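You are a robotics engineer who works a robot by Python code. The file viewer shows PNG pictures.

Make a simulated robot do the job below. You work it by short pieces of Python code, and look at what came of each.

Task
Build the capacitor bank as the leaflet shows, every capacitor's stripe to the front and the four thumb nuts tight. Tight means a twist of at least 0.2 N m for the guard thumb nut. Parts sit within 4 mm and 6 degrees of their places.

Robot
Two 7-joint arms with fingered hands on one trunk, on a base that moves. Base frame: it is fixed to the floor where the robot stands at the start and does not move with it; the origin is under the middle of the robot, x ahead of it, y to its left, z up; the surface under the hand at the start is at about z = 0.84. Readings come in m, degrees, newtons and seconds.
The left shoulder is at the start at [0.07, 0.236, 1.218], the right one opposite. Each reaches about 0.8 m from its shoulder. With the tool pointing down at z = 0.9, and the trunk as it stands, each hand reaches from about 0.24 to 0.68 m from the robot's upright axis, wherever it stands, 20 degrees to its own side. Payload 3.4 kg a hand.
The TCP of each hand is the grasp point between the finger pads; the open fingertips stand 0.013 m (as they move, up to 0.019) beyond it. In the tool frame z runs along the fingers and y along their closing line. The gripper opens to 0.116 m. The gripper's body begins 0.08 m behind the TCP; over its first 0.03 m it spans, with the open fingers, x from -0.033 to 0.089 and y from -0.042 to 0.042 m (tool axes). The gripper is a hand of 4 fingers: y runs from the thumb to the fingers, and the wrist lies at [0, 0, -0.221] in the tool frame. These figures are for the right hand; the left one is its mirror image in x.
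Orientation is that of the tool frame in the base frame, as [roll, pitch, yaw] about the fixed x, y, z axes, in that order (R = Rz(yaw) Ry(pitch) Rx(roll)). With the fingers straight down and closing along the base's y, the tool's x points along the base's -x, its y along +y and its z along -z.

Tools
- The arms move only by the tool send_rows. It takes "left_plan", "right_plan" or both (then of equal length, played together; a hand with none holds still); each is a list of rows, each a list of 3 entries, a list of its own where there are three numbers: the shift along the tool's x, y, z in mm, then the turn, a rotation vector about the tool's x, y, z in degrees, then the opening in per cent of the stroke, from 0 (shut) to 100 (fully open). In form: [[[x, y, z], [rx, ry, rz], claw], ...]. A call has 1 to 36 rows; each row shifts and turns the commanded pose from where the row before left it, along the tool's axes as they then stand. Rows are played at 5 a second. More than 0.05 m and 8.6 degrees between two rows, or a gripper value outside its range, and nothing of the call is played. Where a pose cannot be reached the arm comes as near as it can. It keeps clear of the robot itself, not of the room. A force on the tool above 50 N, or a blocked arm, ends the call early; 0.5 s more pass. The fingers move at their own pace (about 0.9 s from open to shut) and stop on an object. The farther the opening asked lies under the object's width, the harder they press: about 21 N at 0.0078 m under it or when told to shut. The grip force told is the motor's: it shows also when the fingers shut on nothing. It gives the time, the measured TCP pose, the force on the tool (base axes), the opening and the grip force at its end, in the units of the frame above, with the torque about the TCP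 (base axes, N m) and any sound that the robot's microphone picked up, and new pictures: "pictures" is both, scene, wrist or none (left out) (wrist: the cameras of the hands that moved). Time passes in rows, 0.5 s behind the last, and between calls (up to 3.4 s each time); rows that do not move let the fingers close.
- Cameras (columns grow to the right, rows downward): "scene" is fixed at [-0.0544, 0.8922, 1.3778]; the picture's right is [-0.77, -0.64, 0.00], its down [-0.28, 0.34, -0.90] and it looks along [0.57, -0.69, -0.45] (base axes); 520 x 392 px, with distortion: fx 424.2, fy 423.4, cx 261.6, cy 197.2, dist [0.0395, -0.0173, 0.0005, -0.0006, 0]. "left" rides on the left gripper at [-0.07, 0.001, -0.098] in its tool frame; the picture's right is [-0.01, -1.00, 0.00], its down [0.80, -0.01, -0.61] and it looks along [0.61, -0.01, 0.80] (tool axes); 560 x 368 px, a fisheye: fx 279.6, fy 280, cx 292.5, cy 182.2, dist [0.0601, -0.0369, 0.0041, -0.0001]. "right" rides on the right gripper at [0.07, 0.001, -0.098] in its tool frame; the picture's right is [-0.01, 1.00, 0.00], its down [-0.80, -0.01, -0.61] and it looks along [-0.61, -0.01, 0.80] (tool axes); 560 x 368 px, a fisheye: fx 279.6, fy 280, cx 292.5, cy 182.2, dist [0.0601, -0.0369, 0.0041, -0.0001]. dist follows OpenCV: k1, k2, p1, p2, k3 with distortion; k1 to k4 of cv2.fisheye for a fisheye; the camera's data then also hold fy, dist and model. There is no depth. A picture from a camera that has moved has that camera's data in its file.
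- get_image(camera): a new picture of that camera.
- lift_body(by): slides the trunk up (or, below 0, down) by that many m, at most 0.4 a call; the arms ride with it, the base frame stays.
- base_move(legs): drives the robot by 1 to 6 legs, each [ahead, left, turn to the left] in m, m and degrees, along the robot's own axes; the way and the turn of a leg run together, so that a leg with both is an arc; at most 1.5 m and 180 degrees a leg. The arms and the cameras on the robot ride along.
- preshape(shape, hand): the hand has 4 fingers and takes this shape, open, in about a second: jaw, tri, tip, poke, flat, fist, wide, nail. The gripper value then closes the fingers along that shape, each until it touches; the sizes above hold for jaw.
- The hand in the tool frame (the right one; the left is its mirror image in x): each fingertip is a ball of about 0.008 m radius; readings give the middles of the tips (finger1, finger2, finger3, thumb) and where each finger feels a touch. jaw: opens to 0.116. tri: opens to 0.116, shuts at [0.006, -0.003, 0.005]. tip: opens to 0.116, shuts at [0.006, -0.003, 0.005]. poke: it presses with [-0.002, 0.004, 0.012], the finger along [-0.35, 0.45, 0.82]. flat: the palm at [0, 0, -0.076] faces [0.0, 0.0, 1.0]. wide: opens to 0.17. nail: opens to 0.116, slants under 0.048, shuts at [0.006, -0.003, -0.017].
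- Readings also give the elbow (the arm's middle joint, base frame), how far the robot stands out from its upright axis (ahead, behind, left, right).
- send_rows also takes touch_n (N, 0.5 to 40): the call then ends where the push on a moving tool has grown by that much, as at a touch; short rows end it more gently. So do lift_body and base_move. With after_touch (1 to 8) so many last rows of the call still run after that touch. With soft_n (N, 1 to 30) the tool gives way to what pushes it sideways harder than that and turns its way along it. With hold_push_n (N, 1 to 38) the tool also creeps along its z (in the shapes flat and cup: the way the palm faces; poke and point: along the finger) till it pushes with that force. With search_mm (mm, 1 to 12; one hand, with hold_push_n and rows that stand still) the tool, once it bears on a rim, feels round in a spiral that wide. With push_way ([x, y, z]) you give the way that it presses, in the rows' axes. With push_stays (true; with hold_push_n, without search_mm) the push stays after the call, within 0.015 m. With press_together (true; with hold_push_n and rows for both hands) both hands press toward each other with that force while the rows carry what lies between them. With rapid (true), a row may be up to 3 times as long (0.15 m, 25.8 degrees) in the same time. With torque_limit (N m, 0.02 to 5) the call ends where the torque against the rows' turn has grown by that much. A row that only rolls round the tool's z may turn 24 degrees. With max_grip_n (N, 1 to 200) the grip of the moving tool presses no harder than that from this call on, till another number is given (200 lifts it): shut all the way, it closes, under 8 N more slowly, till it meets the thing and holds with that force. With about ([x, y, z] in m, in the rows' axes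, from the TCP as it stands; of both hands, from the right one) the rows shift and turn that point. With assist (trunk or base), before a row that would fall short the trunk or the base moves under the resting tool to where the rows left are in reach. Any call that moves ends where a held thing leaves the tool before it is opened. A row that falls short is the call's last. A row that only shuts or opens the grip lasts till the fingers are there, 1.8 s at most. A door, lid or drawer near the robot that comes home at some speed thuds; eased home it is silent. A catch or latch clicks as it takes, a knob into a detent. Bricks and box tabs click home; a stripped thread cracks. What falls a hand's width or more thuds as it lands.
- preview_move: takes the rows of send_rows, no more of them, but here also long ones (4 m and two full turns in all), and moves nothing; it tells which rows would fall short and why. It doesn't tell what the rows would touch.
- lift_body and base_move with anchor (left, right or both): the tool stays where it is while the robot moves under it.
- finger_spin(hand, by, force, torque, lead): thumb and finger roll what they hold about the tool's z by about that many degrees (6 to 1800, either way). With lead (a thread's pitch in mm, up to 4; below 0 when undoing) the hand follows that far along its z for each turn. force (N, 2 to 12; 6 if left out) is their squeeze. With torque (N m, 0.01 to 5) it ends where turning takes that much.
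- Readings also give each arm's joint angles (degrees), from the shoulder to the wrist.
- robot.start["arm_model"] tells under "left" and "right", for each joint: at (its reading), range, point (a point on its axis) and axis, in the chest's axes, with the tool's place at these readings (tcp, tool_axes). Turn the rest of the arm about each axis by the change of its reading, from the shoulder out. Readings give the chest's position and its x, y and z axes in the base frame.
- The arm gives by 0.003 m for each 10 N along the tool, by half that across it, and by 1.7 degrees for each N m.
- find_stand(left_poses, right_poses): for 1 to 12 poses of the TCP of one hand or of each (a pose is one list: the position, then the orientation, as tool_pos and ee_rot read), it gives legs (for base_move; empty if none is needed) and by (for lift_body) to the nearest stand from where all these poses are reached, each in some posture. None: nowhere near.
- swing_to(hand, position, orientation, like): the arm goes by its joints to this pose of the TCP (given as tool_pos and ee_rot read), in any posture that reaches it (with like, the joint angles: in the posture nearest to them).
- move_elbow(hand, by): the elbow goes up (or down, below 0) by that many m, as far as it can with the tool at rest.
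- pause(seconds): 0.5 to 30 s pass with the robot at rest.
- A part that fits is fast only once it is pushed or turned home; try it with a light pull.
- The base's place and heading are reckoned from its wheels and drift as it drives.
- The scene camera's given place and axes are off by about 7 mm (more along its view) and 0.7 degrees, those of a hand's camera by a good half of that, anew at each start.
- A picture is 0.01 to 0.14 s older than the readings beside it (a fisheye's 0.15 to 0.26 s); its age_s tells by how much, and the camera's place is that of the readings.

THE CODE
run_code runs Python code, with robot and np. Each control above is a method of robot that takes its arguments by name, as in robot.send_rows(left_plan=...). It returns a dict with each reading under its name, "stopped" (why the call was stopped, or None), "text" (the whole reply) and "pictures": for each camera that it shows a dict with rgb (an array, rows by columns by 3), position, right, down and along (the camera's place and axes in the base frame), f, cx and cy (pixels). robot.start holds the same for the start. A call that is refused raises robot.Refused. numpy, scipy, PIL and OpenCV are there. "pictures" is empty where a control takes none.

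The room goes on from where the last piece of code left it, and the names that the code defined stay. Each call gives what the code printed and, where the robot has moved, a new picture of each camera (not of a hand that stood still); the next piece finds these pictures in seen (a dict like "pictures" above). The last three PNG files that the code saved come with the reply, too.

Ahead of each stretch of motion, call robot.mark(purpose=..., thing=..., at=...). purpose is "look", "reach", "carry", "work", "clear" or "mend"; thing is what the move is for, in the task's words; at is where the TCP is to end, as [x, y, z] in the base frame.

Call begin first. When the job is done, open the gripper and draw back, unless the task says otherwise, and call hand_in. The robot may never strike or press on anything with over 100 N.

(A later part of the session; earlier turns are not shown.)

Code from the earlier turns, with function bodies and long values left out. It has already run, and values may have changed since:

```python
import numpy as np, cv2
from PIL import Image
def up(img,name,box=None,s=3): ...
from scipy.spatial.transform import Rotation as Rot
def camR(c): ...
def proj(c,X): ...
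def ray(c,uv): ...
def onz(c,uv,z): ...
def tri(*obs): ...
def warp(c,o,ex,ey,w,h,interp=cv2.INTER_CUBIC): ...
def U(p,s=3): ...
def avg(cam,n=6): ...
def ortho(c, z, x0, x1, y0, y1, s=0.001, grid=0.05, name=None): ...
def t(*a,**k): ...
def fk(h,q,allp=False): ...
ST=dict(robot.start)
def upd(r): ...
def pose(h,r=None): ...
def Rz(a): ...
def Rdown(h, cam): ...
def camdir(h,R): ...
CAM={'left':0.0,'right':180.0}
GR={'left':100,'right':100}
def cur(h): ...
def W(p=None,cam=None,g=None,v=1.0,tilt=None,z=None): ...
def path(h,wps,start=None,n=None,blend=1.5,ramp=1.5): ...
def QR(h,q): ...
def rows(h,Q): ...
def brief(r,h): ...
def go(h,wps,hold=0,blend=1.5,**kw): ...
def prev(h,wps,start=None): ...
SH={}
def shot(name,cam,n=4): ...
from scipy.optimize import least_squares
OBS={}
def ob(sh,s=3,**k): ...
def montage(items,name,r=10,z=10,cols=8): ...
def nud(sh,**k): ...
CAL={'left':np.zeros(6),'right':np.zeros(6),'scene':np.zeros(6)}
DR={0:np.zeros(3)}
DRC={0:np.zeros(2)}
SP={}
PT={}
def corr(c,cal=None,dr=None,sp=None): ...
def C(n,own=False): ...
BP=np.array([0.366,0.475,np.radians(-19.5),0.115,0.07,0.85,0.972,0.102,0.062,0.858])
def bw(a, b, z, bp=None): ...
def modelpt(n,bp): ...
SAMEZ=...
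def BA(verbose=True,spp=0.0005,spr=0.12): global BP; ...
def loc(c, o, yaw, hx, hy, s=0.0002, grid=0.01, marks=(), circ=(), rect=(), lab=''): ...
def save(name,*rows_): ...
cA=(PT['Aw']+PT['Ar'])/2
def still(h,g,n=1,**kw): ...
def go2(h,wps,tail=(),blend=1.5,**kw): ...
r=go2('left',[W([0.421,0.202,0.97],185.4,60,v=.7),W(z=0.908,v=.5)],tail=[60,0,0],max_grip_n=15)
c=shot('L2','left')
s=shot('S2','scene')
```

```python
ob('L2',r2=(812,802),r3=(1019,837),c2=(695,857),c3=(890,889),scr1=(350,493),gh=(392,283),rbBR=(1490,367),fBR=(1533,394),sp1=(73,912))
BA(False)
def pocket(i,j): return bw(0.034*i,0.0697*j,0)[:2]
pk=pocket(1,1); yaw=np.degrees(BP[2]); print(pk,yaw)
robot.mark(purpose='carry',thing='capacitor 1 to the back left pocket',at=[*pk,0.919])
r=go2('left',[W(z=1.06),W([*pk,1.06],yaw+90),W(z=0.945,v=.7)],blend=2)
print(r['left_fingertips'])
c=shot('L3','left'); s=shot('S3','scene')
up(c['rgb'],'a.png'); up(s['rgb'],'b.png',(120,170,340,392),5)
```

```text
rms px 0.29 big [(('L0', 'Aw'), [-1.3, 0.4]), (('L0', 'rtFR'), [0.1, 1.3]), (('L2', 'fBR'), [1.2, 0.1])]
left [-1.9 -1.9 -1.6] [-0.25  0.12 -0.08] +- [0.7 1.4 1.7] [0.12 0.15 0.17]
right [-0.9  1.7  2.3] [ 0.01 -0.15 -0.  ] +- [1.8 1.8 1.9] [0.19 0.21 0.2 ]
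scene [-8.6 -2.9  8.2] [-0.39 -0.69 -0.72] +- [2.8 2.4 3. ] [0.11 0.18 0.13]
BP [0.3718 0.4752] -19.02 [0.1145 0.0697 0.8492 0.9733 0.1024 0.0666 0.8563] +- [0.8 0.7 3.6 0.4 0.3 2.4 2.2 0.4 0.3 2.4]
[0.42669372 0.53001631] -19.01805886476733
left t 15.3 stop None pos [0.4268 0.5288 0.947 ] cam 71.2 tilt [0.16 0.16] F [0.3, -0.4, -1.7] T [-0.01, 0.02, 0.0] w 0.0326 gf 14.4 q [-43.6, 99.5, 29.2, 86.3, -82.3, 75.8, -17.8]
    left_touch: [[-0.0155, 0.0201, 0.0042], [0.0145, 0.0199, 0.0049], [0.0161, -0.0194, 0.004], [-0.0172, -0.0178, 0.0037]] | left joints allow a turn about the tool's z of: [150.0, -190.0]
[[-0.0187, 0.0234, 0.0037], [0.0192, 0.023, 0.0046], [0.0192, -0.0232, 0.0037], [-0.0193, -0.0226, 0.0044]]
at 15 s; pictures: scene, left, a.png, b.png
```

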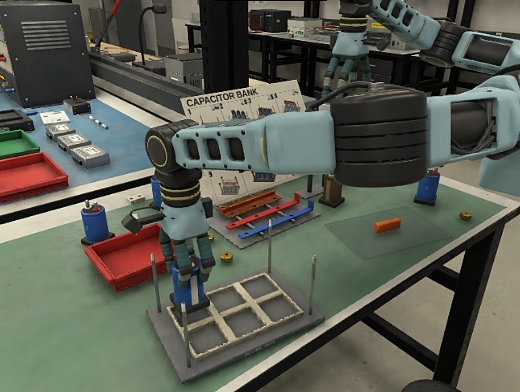

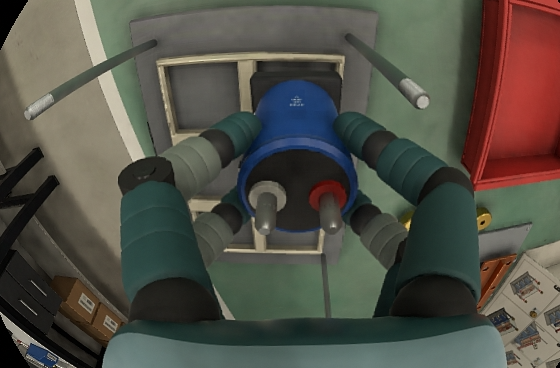

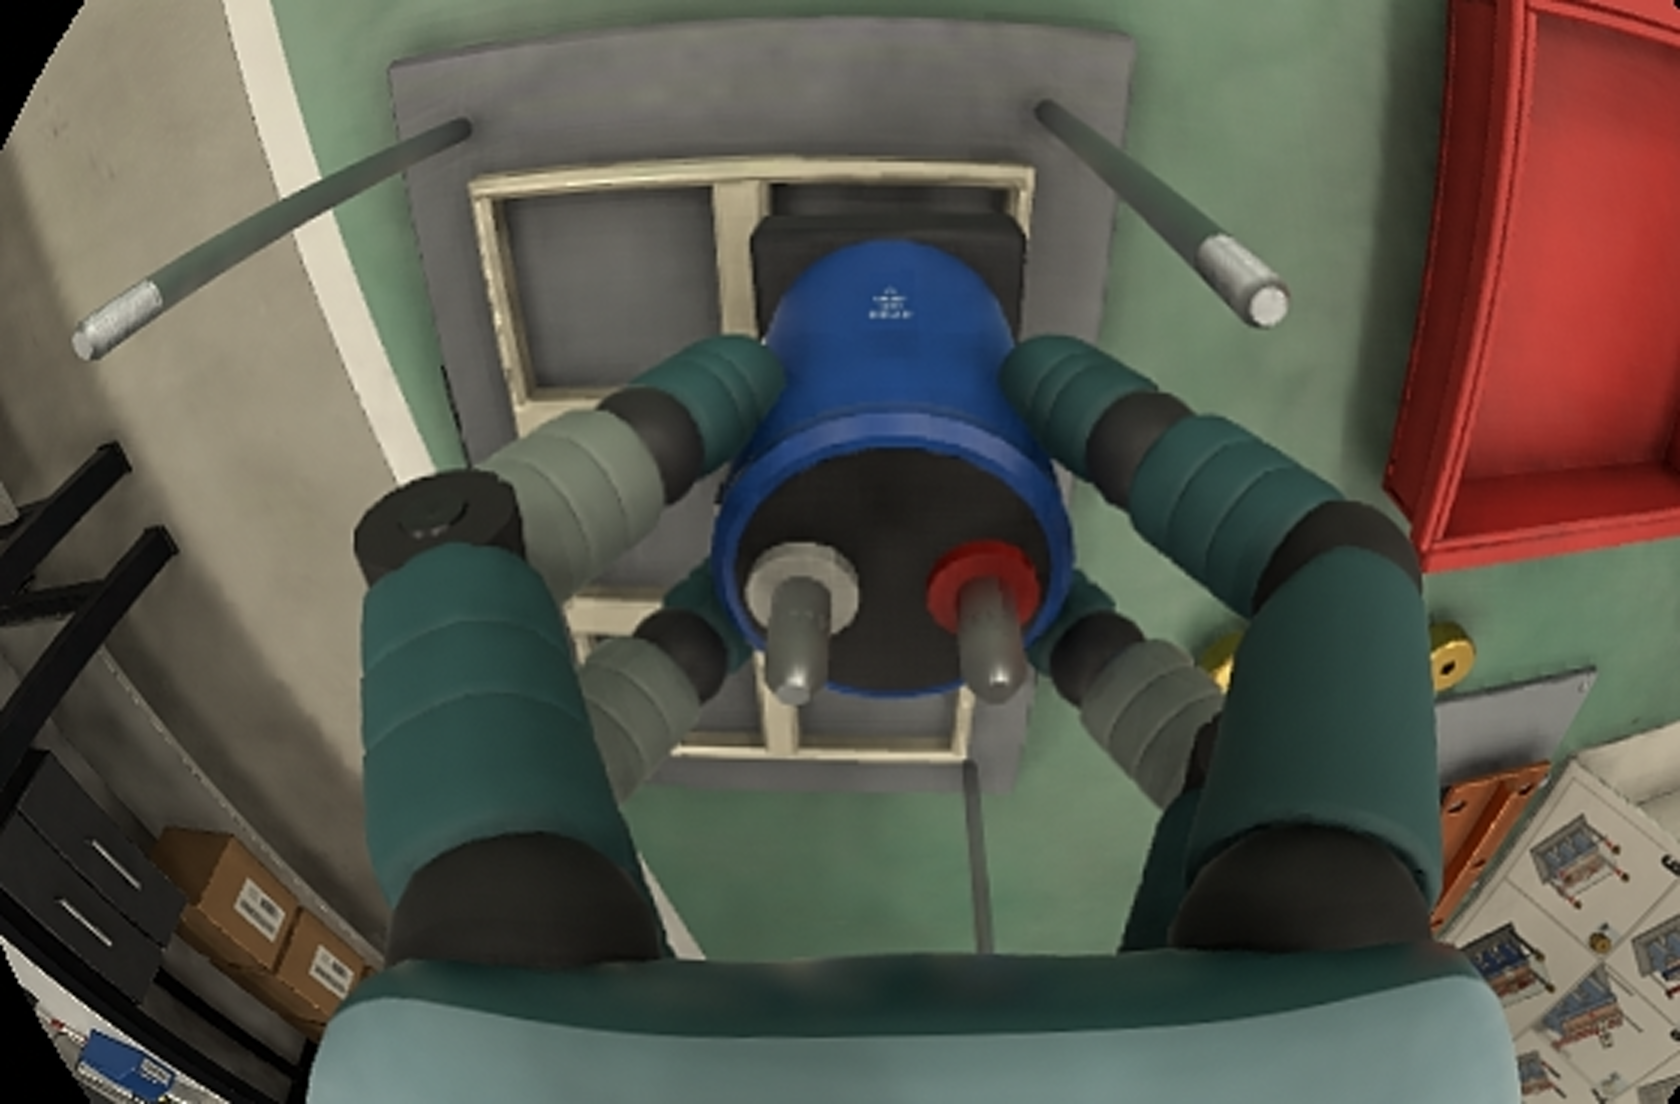

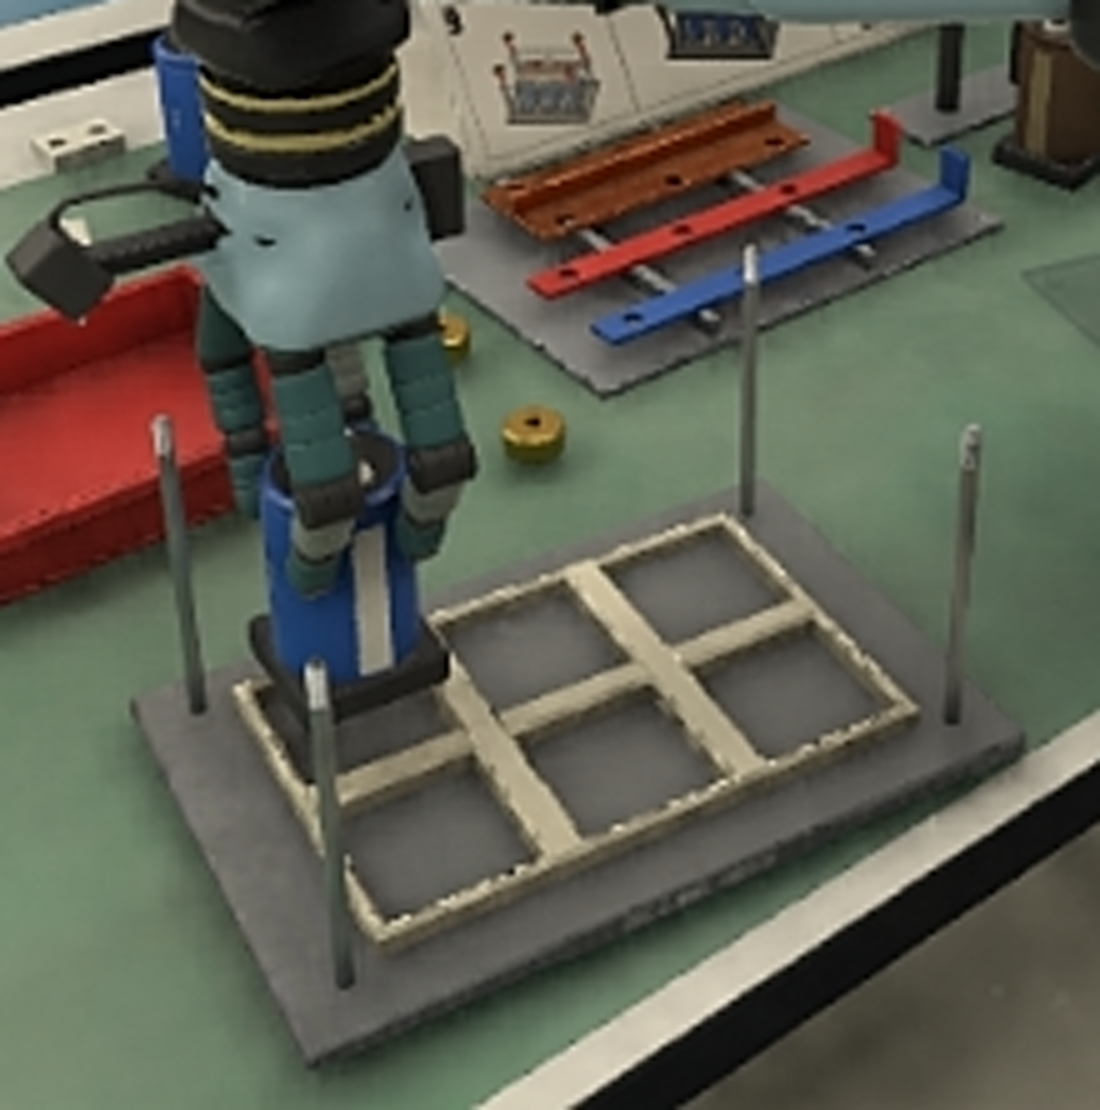

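```python
ob('L3',rbFL=(462,128),rtFL=(86,349),rbBL=(1045,111),rtBL=(1268,305),fFL=(468,178),fBL=(1035,168),fBR=(965,759),rbBR=(970,765),n2=(1451,667),c3=(1457,806),c6=(1526,790))
BA()
yaw=np.degrees(BP[2]); pk=pocket(1,1); p=cur('left'); zb=p[2]-0.068
c=C('L3',1)
save('a.png',[loc(c,[*pk,z],yaw,.045,.045,0.00015,rect=[(0,0,.0265,.0265)],lab='z%.4f'%z) for z in (BP[9],zb)],[loc(c,[*pk,zb+0.102],yaw,.045,.045,0.00015,marks=[(.012,0),(-.012,0)]),loc(c,[*pk,zb+0.082],yaw,.045,.045,0.00015,circ=[(0,0,.024)])])
print(pk,p)
```

```text
rms px 0.31 big []
left [-2.8 -1.9 -1.8] [-0.22  0.12 -0.05] +- [0.7 1.4 1.7] [0.09 0.12 0.13]
right [-2.3  1.9  2. ] [-0.02 -0.18  0.03] +- [1.7 1.8 1.9] [0.19 0.2  0.17]
scene [-10.7  -1.2   5.1] [-0.32 -0.59 -0.7 ] +- [2.2 2.3 2.5] [0.1  0.14 0.11]
BP [0.3725 0.4761] -19.05 [0.115  0.0697 0.8475 0.9722 0.103  0.0667 0.8546] +- [0.6 0.5 2.7 0.3 0.3 2.3 2.1 0.3 0.3 2.3]
{'L0': [0.22, 0.06, 0.53, -0.09, -0.03, 0.01], 'L1': [-0.07, 0.15, -0.87, 0.03, -0.01, 0.04], 'L2': [-0.06, 0.01, 0.1, -0.1, -0.01, -0.04], 'L3': [-0.26, -0.21, 0.24, -0.04, 0.02, -0.0], 'R0': [0.08, -0.07, -0.01, -0.01, -0.0, -0.02]}
{'Aw': [0.4229, 0.1887, 0.9398], 'Ar': [0.4201, 0.2128, 0.9398], 'b1': [0.5022, 0.135, 0.8553], 'b2': [0.5155, 0.2041, 0.8553], 'b3': [0.5287, 0.2727, 0.8553], 'r2': [0.5666, 0.194, 0.8553], 'r3': [0.5796, 0.2626, 0.8553], 'c2': [0.6067, 0.1551, 0.8549], 'c3': [0.6188, 0.2244, 0.8549], 'c5': [0.6496, 0.1472, 0.8549], 'c6': [0.6618, 0.2164, 0.855], 'scr1': [0.4732, 0.0617, 0.8413], 'trayNL': [0.513, 0.3108, 0.8389], 'gh': [0.4139, 0.0877, 0.8396], 'sp1': [0.5638, -0.0354, 0.9472], 'sp2': [0.5527, -0.0948, 0.9472], 'sp3': [0.5415, -0.154, 0.9473], 'scr3': [0.5073, -0.2424, 0.8413], 'leafL': [0.7055, 0.2028, 0.8393], 'r1': [0.5536, 0.1246, 0.8553], 'c1':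 [0.5942, 0.0855, 0.8549], 'n1': [0.5073, 0.3602, 0.8521], 'n2': [0.5943, 0.3339, 0.8521], 'n3': [0.1761, -0.173, 0.8521]}
[0.42734488 0.53092994] [ 0.4268      0.5288      0.947      71.2         0.15911795  0.15710327
  0.        ]
at 15 s; pictures: a.png
```

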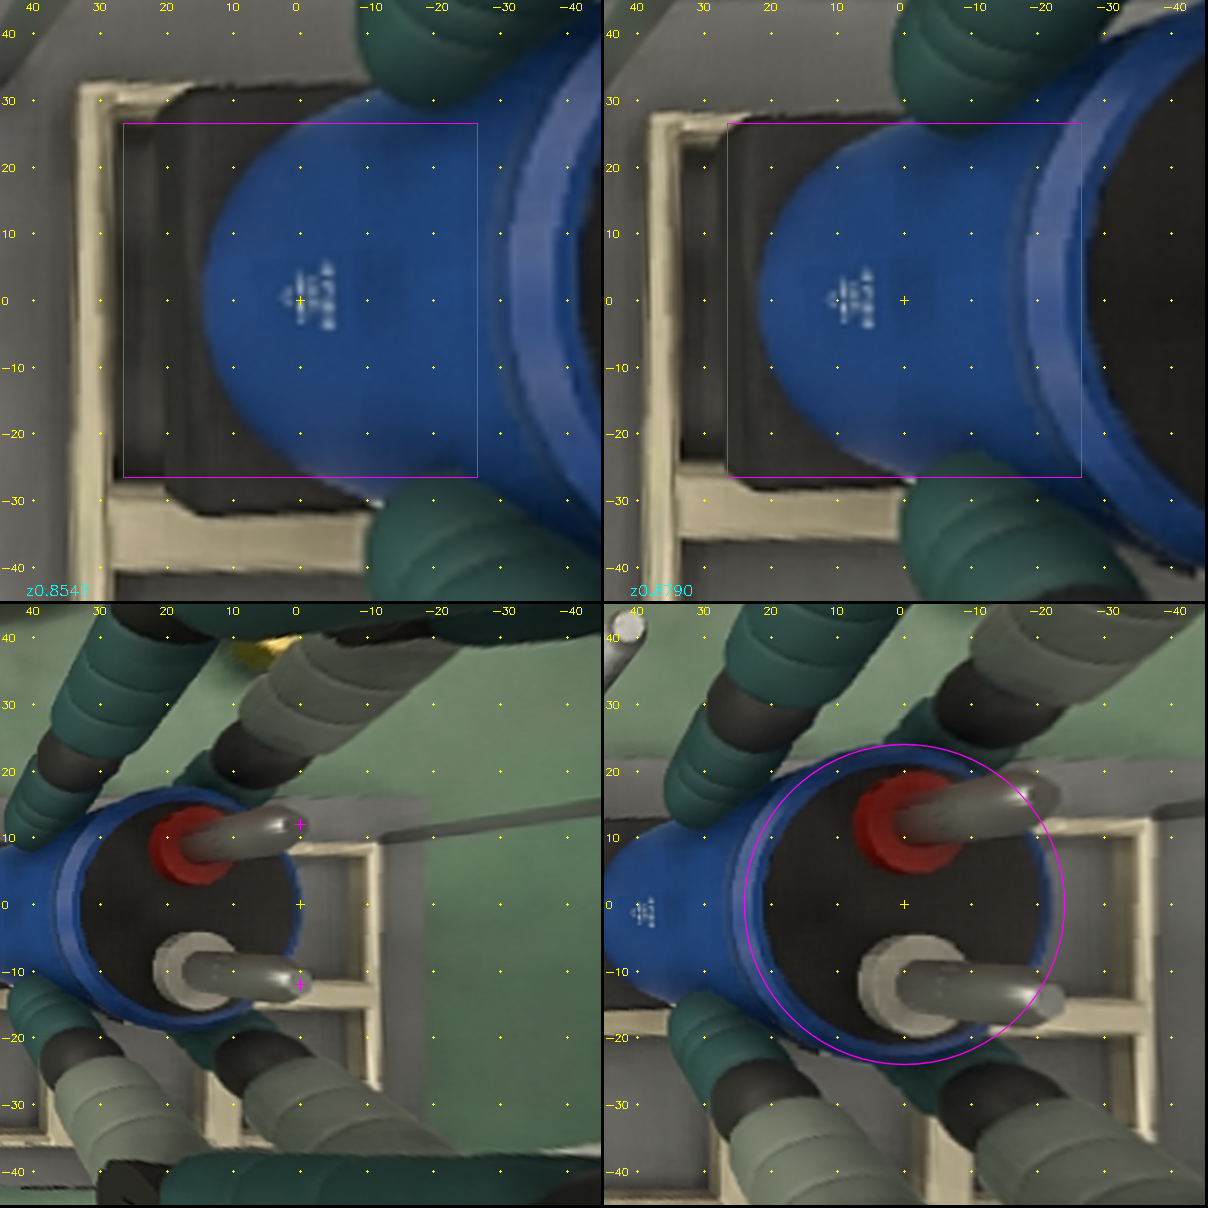

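```python
def ab(a,b): return (bw(a,b,0)-bw(0,0,0))[:2]
p=cur('left'); tgt=p[:2]+ab(0.0003,0.001)
r=go2('left',[W([*tgt,0.935],v=.15),W(z=0.914,v=.08)],touch_n=4,blend=1)
c=shot('L4','left')
up(c['rgb'],'a.png')
```

```text
left t 17.7 stop stopped in row 9 (left hand): the force on the tool changed by as much as was asked; the commanded pose now lies on the row's line, as far along as the tool got pos [0.427  0.5314 0.9209] cam 71.2 tilt [0.16 0.16] F [-0.6, 0.6, -1.3] T [-0.06, 0.03, -0.01] w 0.0328 gf 15.2 q [-47.8, 101.6, 27.5, 84.9, -80.1, 70.2, -18.4]
    left_touch: [[-0.0148, 0.0197, 0.0041], [0.0148, 0.0197, 0.0036], [0.0161, -0.0194, 0.0037], [-0.0163, -0.018, 0.0043]] | left joints allow a turn about the tool's z of: [150.0, -190.0] | stopped in row 9 (left hand): the force on the tool changed by as much as was asked; the commanded pose now lies on the row's line, as far along as the tool got
at 18 s; pictures: scene, left, a.png
```

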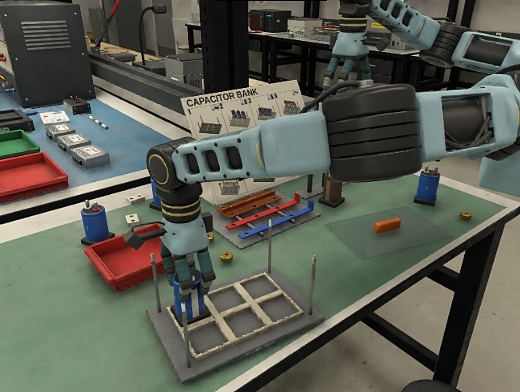

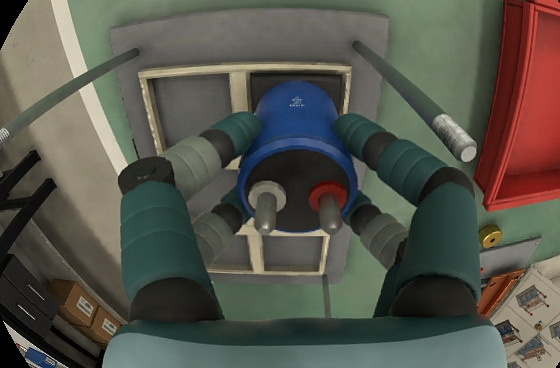

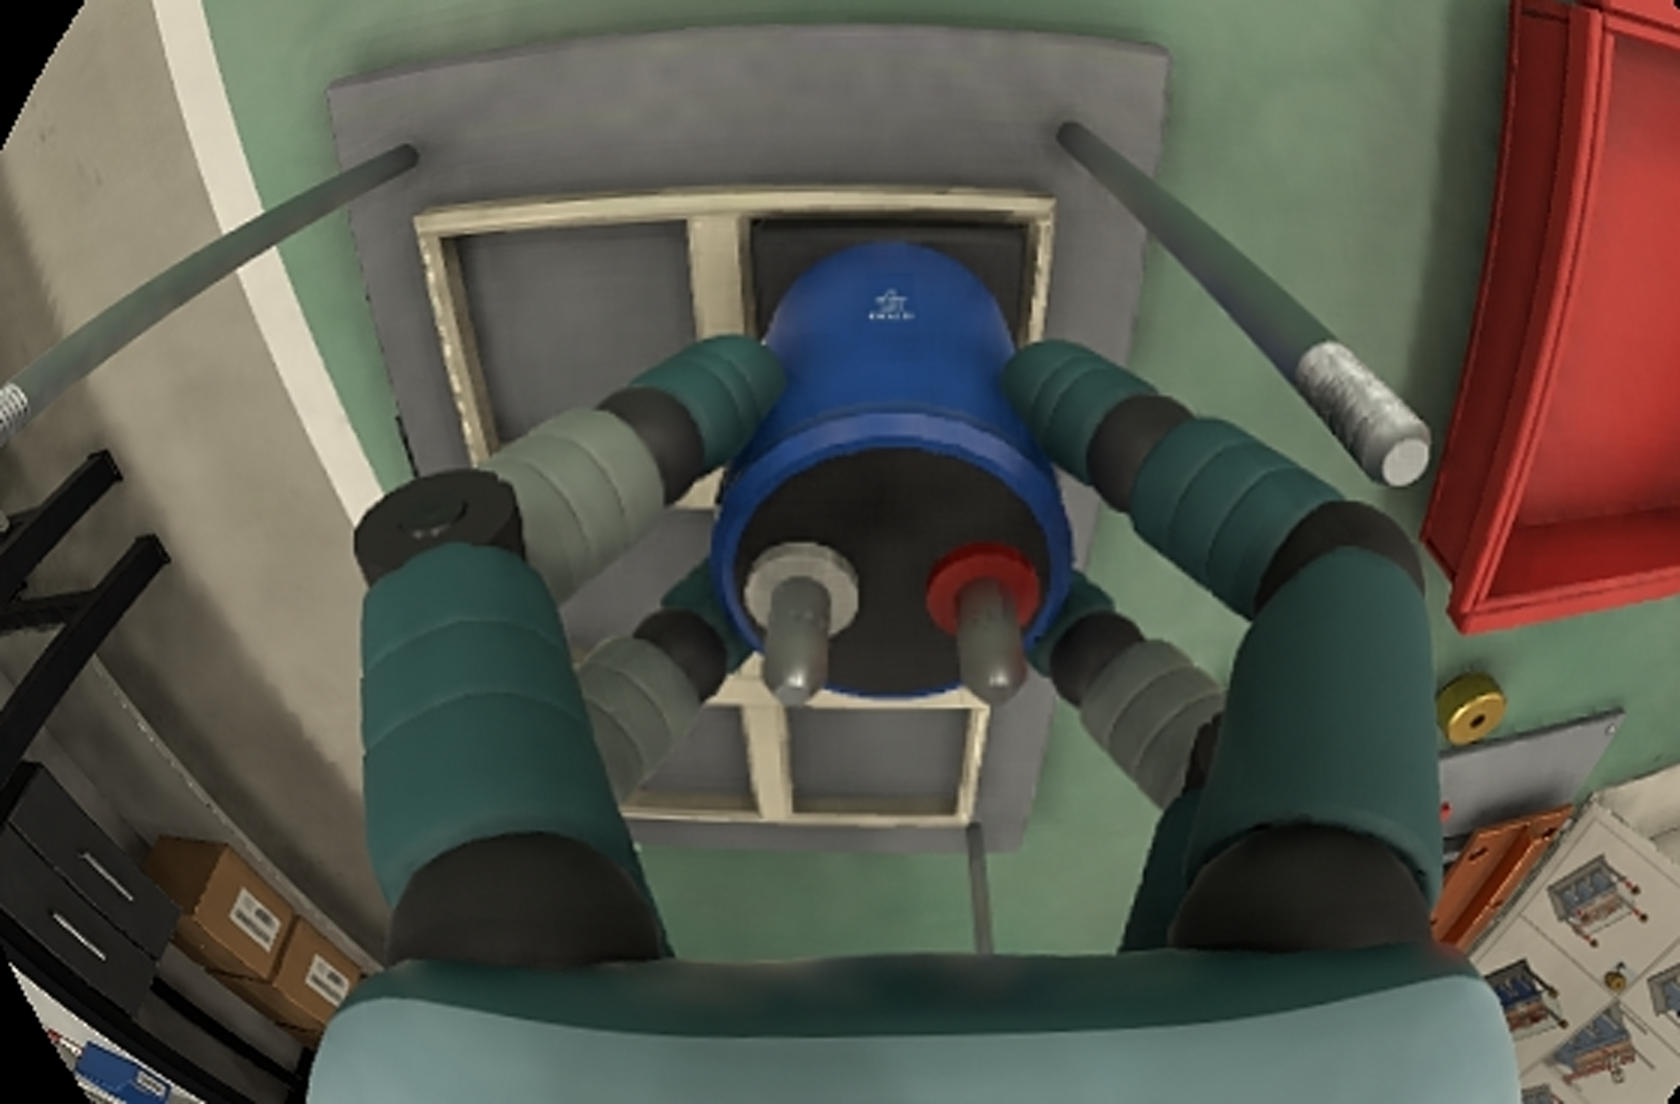

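```python
ob('L4',rbFL=(410,155),rbBL=(1068,133),rtBL=(1406,461),fFL=(414,215),fBL=(1056,198),rbBR=(976,827),n2=(1479,720))
robot.mark(purpose='clear',thing='capacitor 1',at=[0.40,0.48,1.14])
def release(h,g,wps,blend=1.5,wait=1,**kw):
    GR[h]=g; Q=path(h,wps,blend=blend); rw=[[[0,0,0],[0,0,0],float(g)]]*wait+rows(h,Q); assert len(rw)<=36,len(rw)
    r=upd(robot.send_rows(**{h+'_plan':rw},**kw)); CAM[h]=Q[-1,3]; GR[h]=Q[-1,6]; brief(r,h); return r
r=release('left',48,[W(z=0.97,v=.5),W(z=1.02),W([0.40,0.48,1.14],g=60)])
c=shot('L5','left'); s=shot('S5','scene')
up(c['rgb'],'a.png'); up(s['rgb'],'b.png')
```

```text
left t 21.0 stop None pos [0.3988 0.4779 1.1388] cam 71.3 tilt [-0.   -0.32] F [0.4, -0.1, 0.6] T [0.01, 0.0, 0.0] w 0.0677 gf 0.2 q [-16.6, 97.8, 36.3, 96.2, -80.1, 108.0, -7.5]
    left joints allow a turn about the tool's z of: [160.0, -180.0]
at 21 s; pictures: scene, left, a.png, b.png
```

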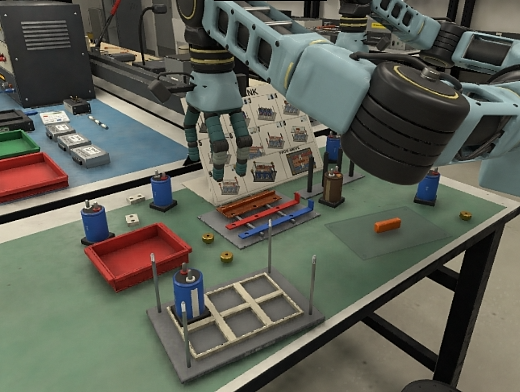

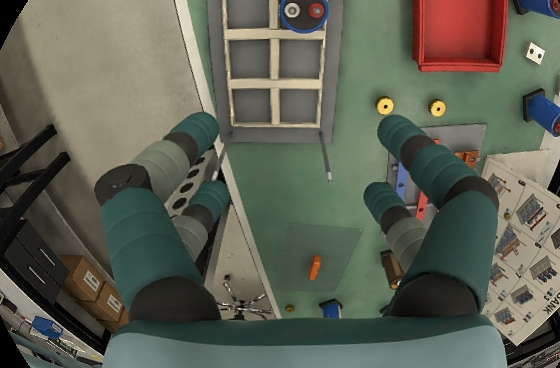

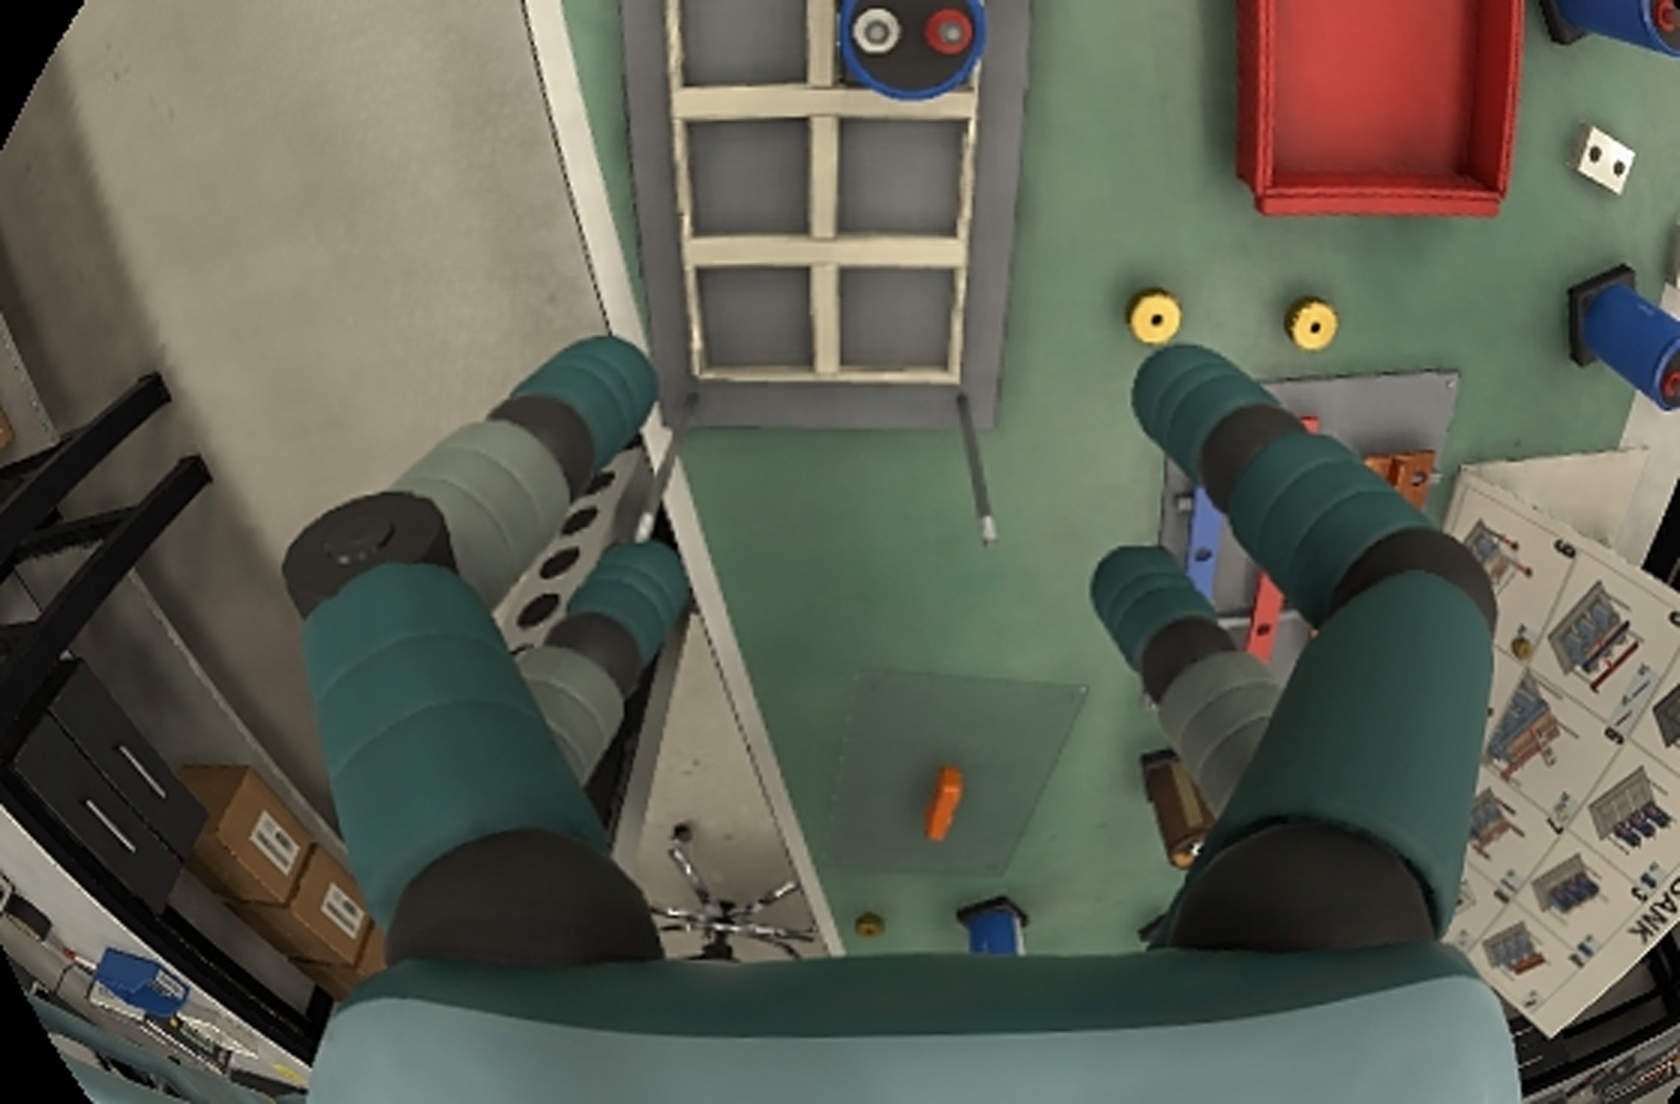

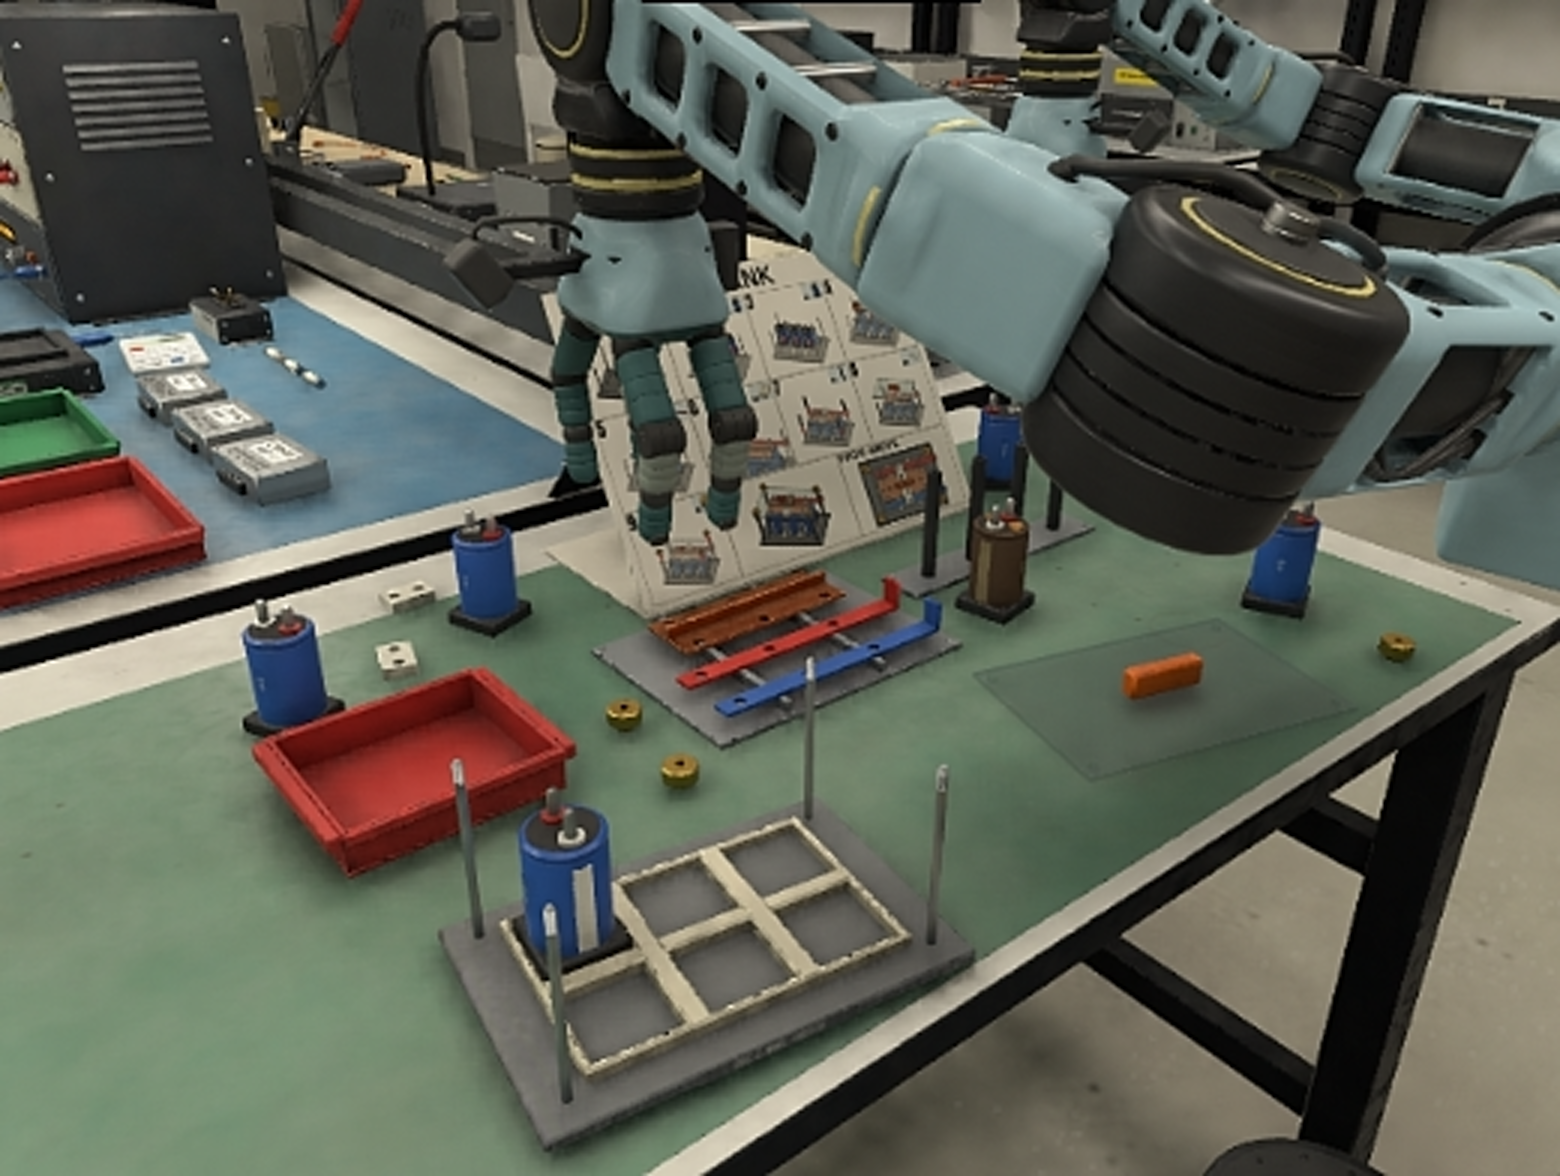

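```python
ob('L5',n1=(1157,320),n2=(1315,327),n3=(868,927),rbBR=(963,399),rtBR=(991,541),rbFR=(692,399),fFR=(696,382),fBR=(962,384),b2=(1203,554),r1=(1263,629),c6=(1417,479),P1w=(876,31),P1r=(953,31),Ra1=(1595,154),Ra2=(1619,168),leafL=(1462,465))
ob('S5',P1w=(568,811),P1r=(552,791),Ra1=(397,659),Ra2=(393,646),b1=(872,649))
ob('L1',Ra1=(1158,873),Ra2=(1132,891))
SAMEZ+=[['P1w','P1r','P2w','P2r','P3w','P3r','P4w','P4r','P5w','P5r','P6w','P6r'],['Ra1','Ra2','Rb1','Rb2']]
it=[(SH[s],uv,s+' '+n,) for (s,n),uv in OBS.items() if s in('L5','S5') or n.startswith('Ra')]
montage(it,'a.png',r=9)
BA()
cs=C('S0'); zt=0.941
def Z7(p,o): return (np.array(p)+.5)/7-.5+np.array(o)
caps={}
for n,w,rr,o in(('B',(724,222),(668,228),(290,110)),('C',(959,393),(1024,402),(290,110)),('D',(339,150),(288,151),(290,110)),('E',(675,143),(724,157),(60,150)),('F',(187,354),(250,368),(60,150))):
    a,b=onz(cs,Z7(w,o),zt),onz(cs,Z7(rr,o),zt); caps[n]=((a+b)/2)[:2]; d=a-b
    print(n,caps[n].round(4),np.degrees(np.arctan2(d[1],d[0])).round(0),np.linalg.norm(d).round(4))
save('b.png',[loc(cs,[*caps[n],0.85],0,.05,.05,0.00025,lab=n) for n in 'BCD'],[loc(cs,[*caps[n],0.85],0,.05,.05,0.00025,lab=n) for n in 'EF']+[loc(C('R0',1),[*caps['B'],0.85],0,.05,.05,0.00025,lab='B R0')],[loc(C('L5',1),[*caps[n],0.85],0,.05,.05,0.00025,lab=n+' L5') for n in 'CEF'])
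def az(c,uv): v=ray(c,U(uv)); return c['position'][:2],v[:2]/np.linalg.norm(v[:2])
def isect(a,b): s=np.linalg.solve(np.stack([a[1],-b[1]],1),b[0]-a[0]); return (a[0]+s[0]*a[1]).round(3)
print('column holes',isect(az(C('L0'),(1150,625)),az(C('L5'),(560,563))))
print('column front-left edge',isect(az(C('L0'),(1170,580)),az(C('L5'),(610,520))))
print('column far edge ray',az(C('L5'),(660,720)),az(C('L5'),(640,715)))
```

```text
rms px 0.33 big [(('L5', 'fBR'), [-1.2, -0.4])]
left [-2.8 -1.6 -1.6] [-0.13  0.16 -0.04] +- [0.6 1.4 1.7] [0.07 0.11 0.12]
right [-2.1  2.   2.5] [ 0.01 -0.17  0.03] +- [1.6 1.7 1.9] [0.18 0.19 0.17]
scene [-11.4  -2.6   6. ] [-0.4  -0.56 -0.78] +- [2.1 2.3 2.2] [0.09 0.14 0.1 ]
BP [0.3726 0.476 ] -18.99 [0.115  0.0696 0.8477 0.9726 0.103  0.0666 0.8549] +- [0.5 0.5 2.6 0.3 0.2 2.2 2.1 0.3 0.2 2.2]
{'L0': [0.2, -0.06, 0.56, -0.05, -0.0, 0.02], 'L1': [-0.04, 0.12, -0.81, 0.04, -0.04, 0.04], 'L2': [-0.03, 0.03, 0.17, -0.1, -0.03, -0.05], 'L3': [-0.17, -0.16, 0.37, -0.08, 0.07, -0.01], 'L4': [0.08, -0.51, -0.29, -0.01, -0.05, 0.02], 'L5': [-0.24, 0.57, 0.01, 0.12, -0.07, -0.01], 'R0': [0.09, -0.06, -0.02, -0.01, 0.0, -0.02]}
{'Aw': [0.4231, 0.1888, 0.94], 'Ar': [0.4203, 0.2129, 0.9399], 'b1': [0.5023, 0.1353, 0.8551], 'b2': [0.5156, 0.2042, 0.8552], 'b3': [0.5287, 0.2728, 0.8552], 'r2': [0.5666, 0.1942, 0.8552], 'r3': [0.5797, 0.2627, 0.8552], 'c2': [0.6066, 0.1553, 0.8549], 'c3': [0.6187, 0.2245, 0.8549], 'c5': [0.6494, 0.1474, 0.8549], 'c6': [0.6614, 0.2165, 0.855], 'scr1': [0.4733, 0.0619, 0.8414], 'trayNL': [0.513, 0.3108, 0.839], 'gh': [0.4141, 0.0879, 0.8396], 'sp1': [0.5639, -0.0351, 0.947], 'sp2': [0.5528, -0.0944, 0.9471], 'sp3': [0.5416, -0.1535, 0.9471], 'scr3': [0.5073, -0.2418, 0.8414], 'leafL': [0.7059, 0.2031, 0.8388], 'r1': [0.5534, 0.1248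, 0.8552], 'c1': [0.5941, 0.0857, 0.8549], 'n1': [0.5074, 0.3603, 0.8521], 'n2': [0.594, 0.334, 0.8521], 'n3': [0.1765, -0.172, 0.8521], 'P1w': [0.4164, 0.535, 0.9518], 'P1r': [0.4393, 0.5277, 0.9518], 'Ra1': [0.794, 0.4004, 0.847], 'Ra2': [0.8157, 0.3897, 0.847]}
B [ 0.4628 -0.3096] -122.0 0.0279
C [ 0.2912 -0.1996] 19.0 0.0231
D [ 0.6448 -0.2888] -135.0 0.0243
E [0.8069 0.2958] 9.0 0.0241
F [0.7838 0.4992] 18.0 0.0247
column holes [-0.098  0.116]
column front-left edge [-0.09   0.076]
column far edge ray (array([0.41974309, 0.54779072]), array([-0.60060032, -0.79954941])) (array([0.41974309, 0.54779072]), array([-0.62504955, -0.78058507]))
at 21 s; pictures: a.png, b.png
```

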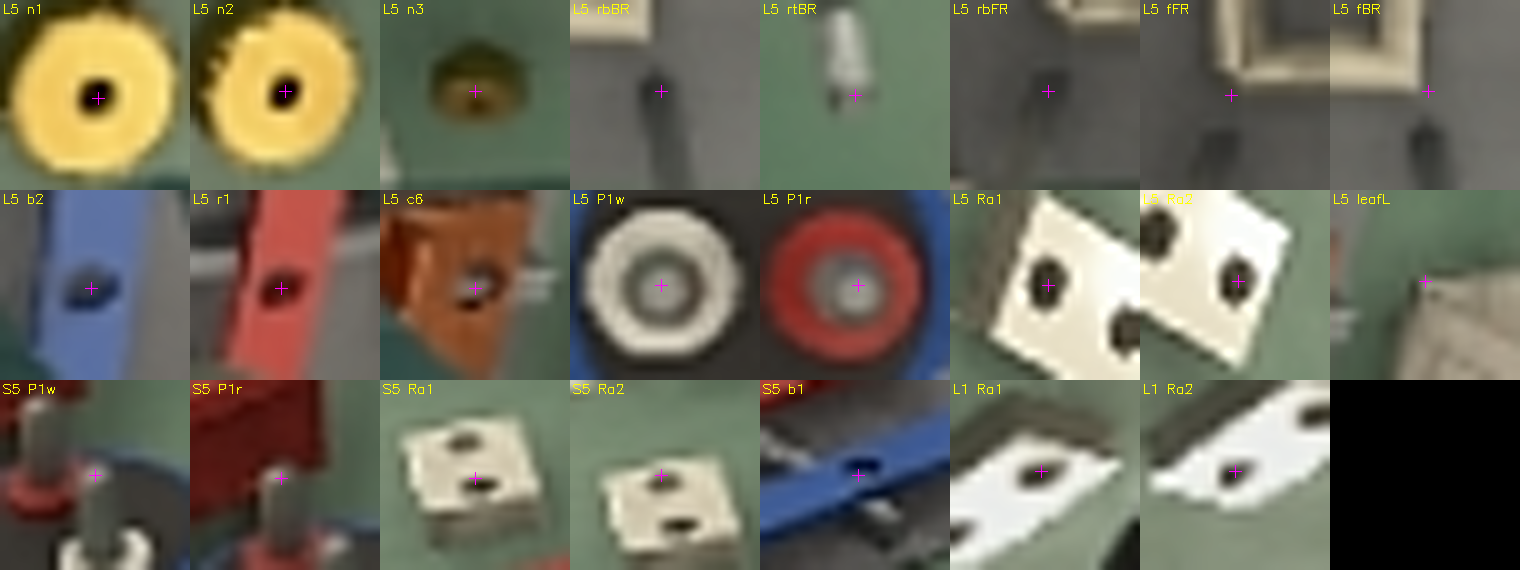

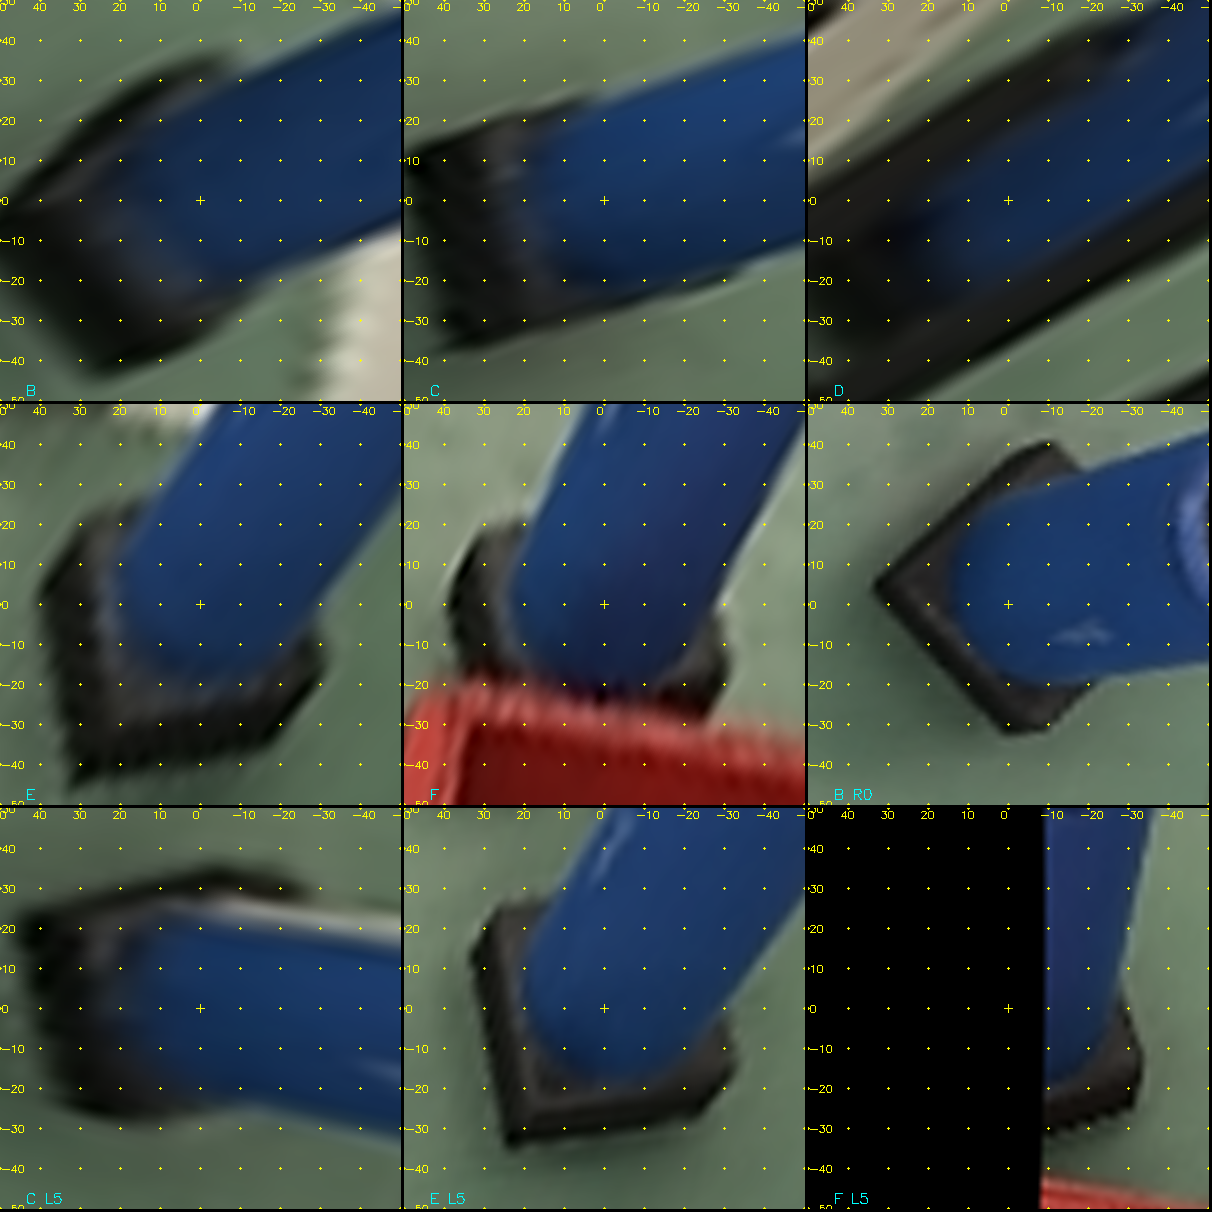

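```python
nud('L5',n3=(0,1),rbBR=(-.5,-.3),rtBR=(-.3,.3),fBR=(-.8,-.3),fFR=(-.8,-.7)); nud('S5',Ra1=(.5,.7),Ra2=(.2,.8),b1=(.3,-.7),P1w=(0,-.5),P1r=(0,-.5))
caps.update(B=np.array([.4665,-.314]),C=np.array([.291,-.202]),E=np.array([.807,.294]),F=np.array([.783,.497]))
def standfor(h,sh,hd):
    return np.r_[np.array(sh)-(Rz(hd)@np.array([.07,.237*(1 if h=='left' else -1),0]))[:2],hd]
def emu(h,stand,wps,start=None):
    now=np.array(ST['robot x, y, heading']); dth=now[2]-stand[2]; out=[]
    for w in wps:
        w=dict(w)
        if w['p'] is not None:
            q=np.array(w['p'],float); q[:2]=Rz(dth)[:2,:2]@(q[:2]-stand[:2])+now[:2]; w['p']=q
        if w['cam'] is not None: w['cam']=w['cam']+dth
        out.append(w)
    Q=path(h,out); rw=rows(h,Q[np.unique(np.linspace(0,len(Q)-1,min(37,len(Q))).round().astype(int))])
    try:
        r=robot.preview_move(**{h+'_plan':rw}); print(len(Q)-1,'rows:',r['text'].split('\n'+h+' fingertips')[0])
    except robot.Refused as e: print('refused',e)
for hd in(20,30,40):
    sP=standfor('right',(0.22,0.01),hd); print('---',sP.round(3))
    emu('right',sP,[W([*caps['D'],1.06],135),W(z=.908),W(z=1.06),W([*pocket(1,0),1.06],71),W(z=.92)])
    emu('right',sP,[W([*caps['B'],1.06],134),W(z=.908),W(z=1.06),W([*pocket(1,-1),1.06],71),W(z=.92)])
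    emu('right',sP,[W([*caps['C'],1.06],101),W(z=.908),W(z=1.06),W([.45,.1,1.06],175),W([*pocket(-1,-1),1.06],251),W(z=.92)])
```

```text
--- [ 0.073  0.209 20.   ]
43 rows: every row is in reach
42 rows: right hand would fall short: row 25, 26, 27, 28, 29, 30, 31, 32, 33 (row 25: joint 4 at its end (1 is at the shoulder); short by 0.039 m and 3.0 degrees; another posture of the arm reaches the last pose; with assist the robot looks for a place from which the rows are in reach)
43 rows: right hand would fall short: row 7, 8, 9, 10, 11, 12, 13, 14, 15, 16, 17, 18, 19, 20, 21, 22, 23, 24 (row 7: joint 4 at its end (1 is at the shoulder); short by 0.046 m and 7.0 degrees; another posture of the arm reaches the last pose; with assist the robot looks for a place from which the rows are in reach)
--- [ 0.041  0.18  30.   ]
45 rows: every row is in reach
43 rows: right hand would fall short: row 25, 26, 27, 28, 29, 30, 31, 32 (row 25: joint 4 at its end (1 is at the shoulder); short by 0.034 m and 3.0 degrees; another posture of the arm reaches the last pose; with assist the robot looks for a place from which the rows are in reach)
44 rows: right hand would fall short: row 6, 7, 8, 9, 10, 11, 12, 13, 14, 15, 16, 17, 18, 19, 20, 21, 22, 23, 24 (row 6: joint 4 at its end (1 is at the shoulder); short by 0.009 m and 1.0 degrees; another posture of the arm reaches the last pose; with assist the robot looks for a place from which the rows are in reach)
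--- [1.40e-02 1.47e-01 4.00e+01]
46 rows: every row is in reach
44 rows: right hand would fall short: row 16, 17, 25, 26, 27, 28, 29, 30, 31 (row 16: joint 2, 6 at its end (1 is at the shoulder); short by 0.044 m and 0.0 degrees; another posture of the arm reaches the last pose; with assist the robot looks for a place from which the rows are in reach)
45 rows: right hand would fall short: row 6, 7, 8, 9, 10, 11, 12, 13, 14, 15, 16, 17, 18, 19, 20, 21, 22, 23, 24, 25 (row 6: joint 4 at its end (1 is at the shoulder); short by 0.051 m and 9.0 degrees; another posture of the arm reaches the last pose; with assist the robot looks for a place from which the rows are in reach)
at 21 s; pictures: scene
```

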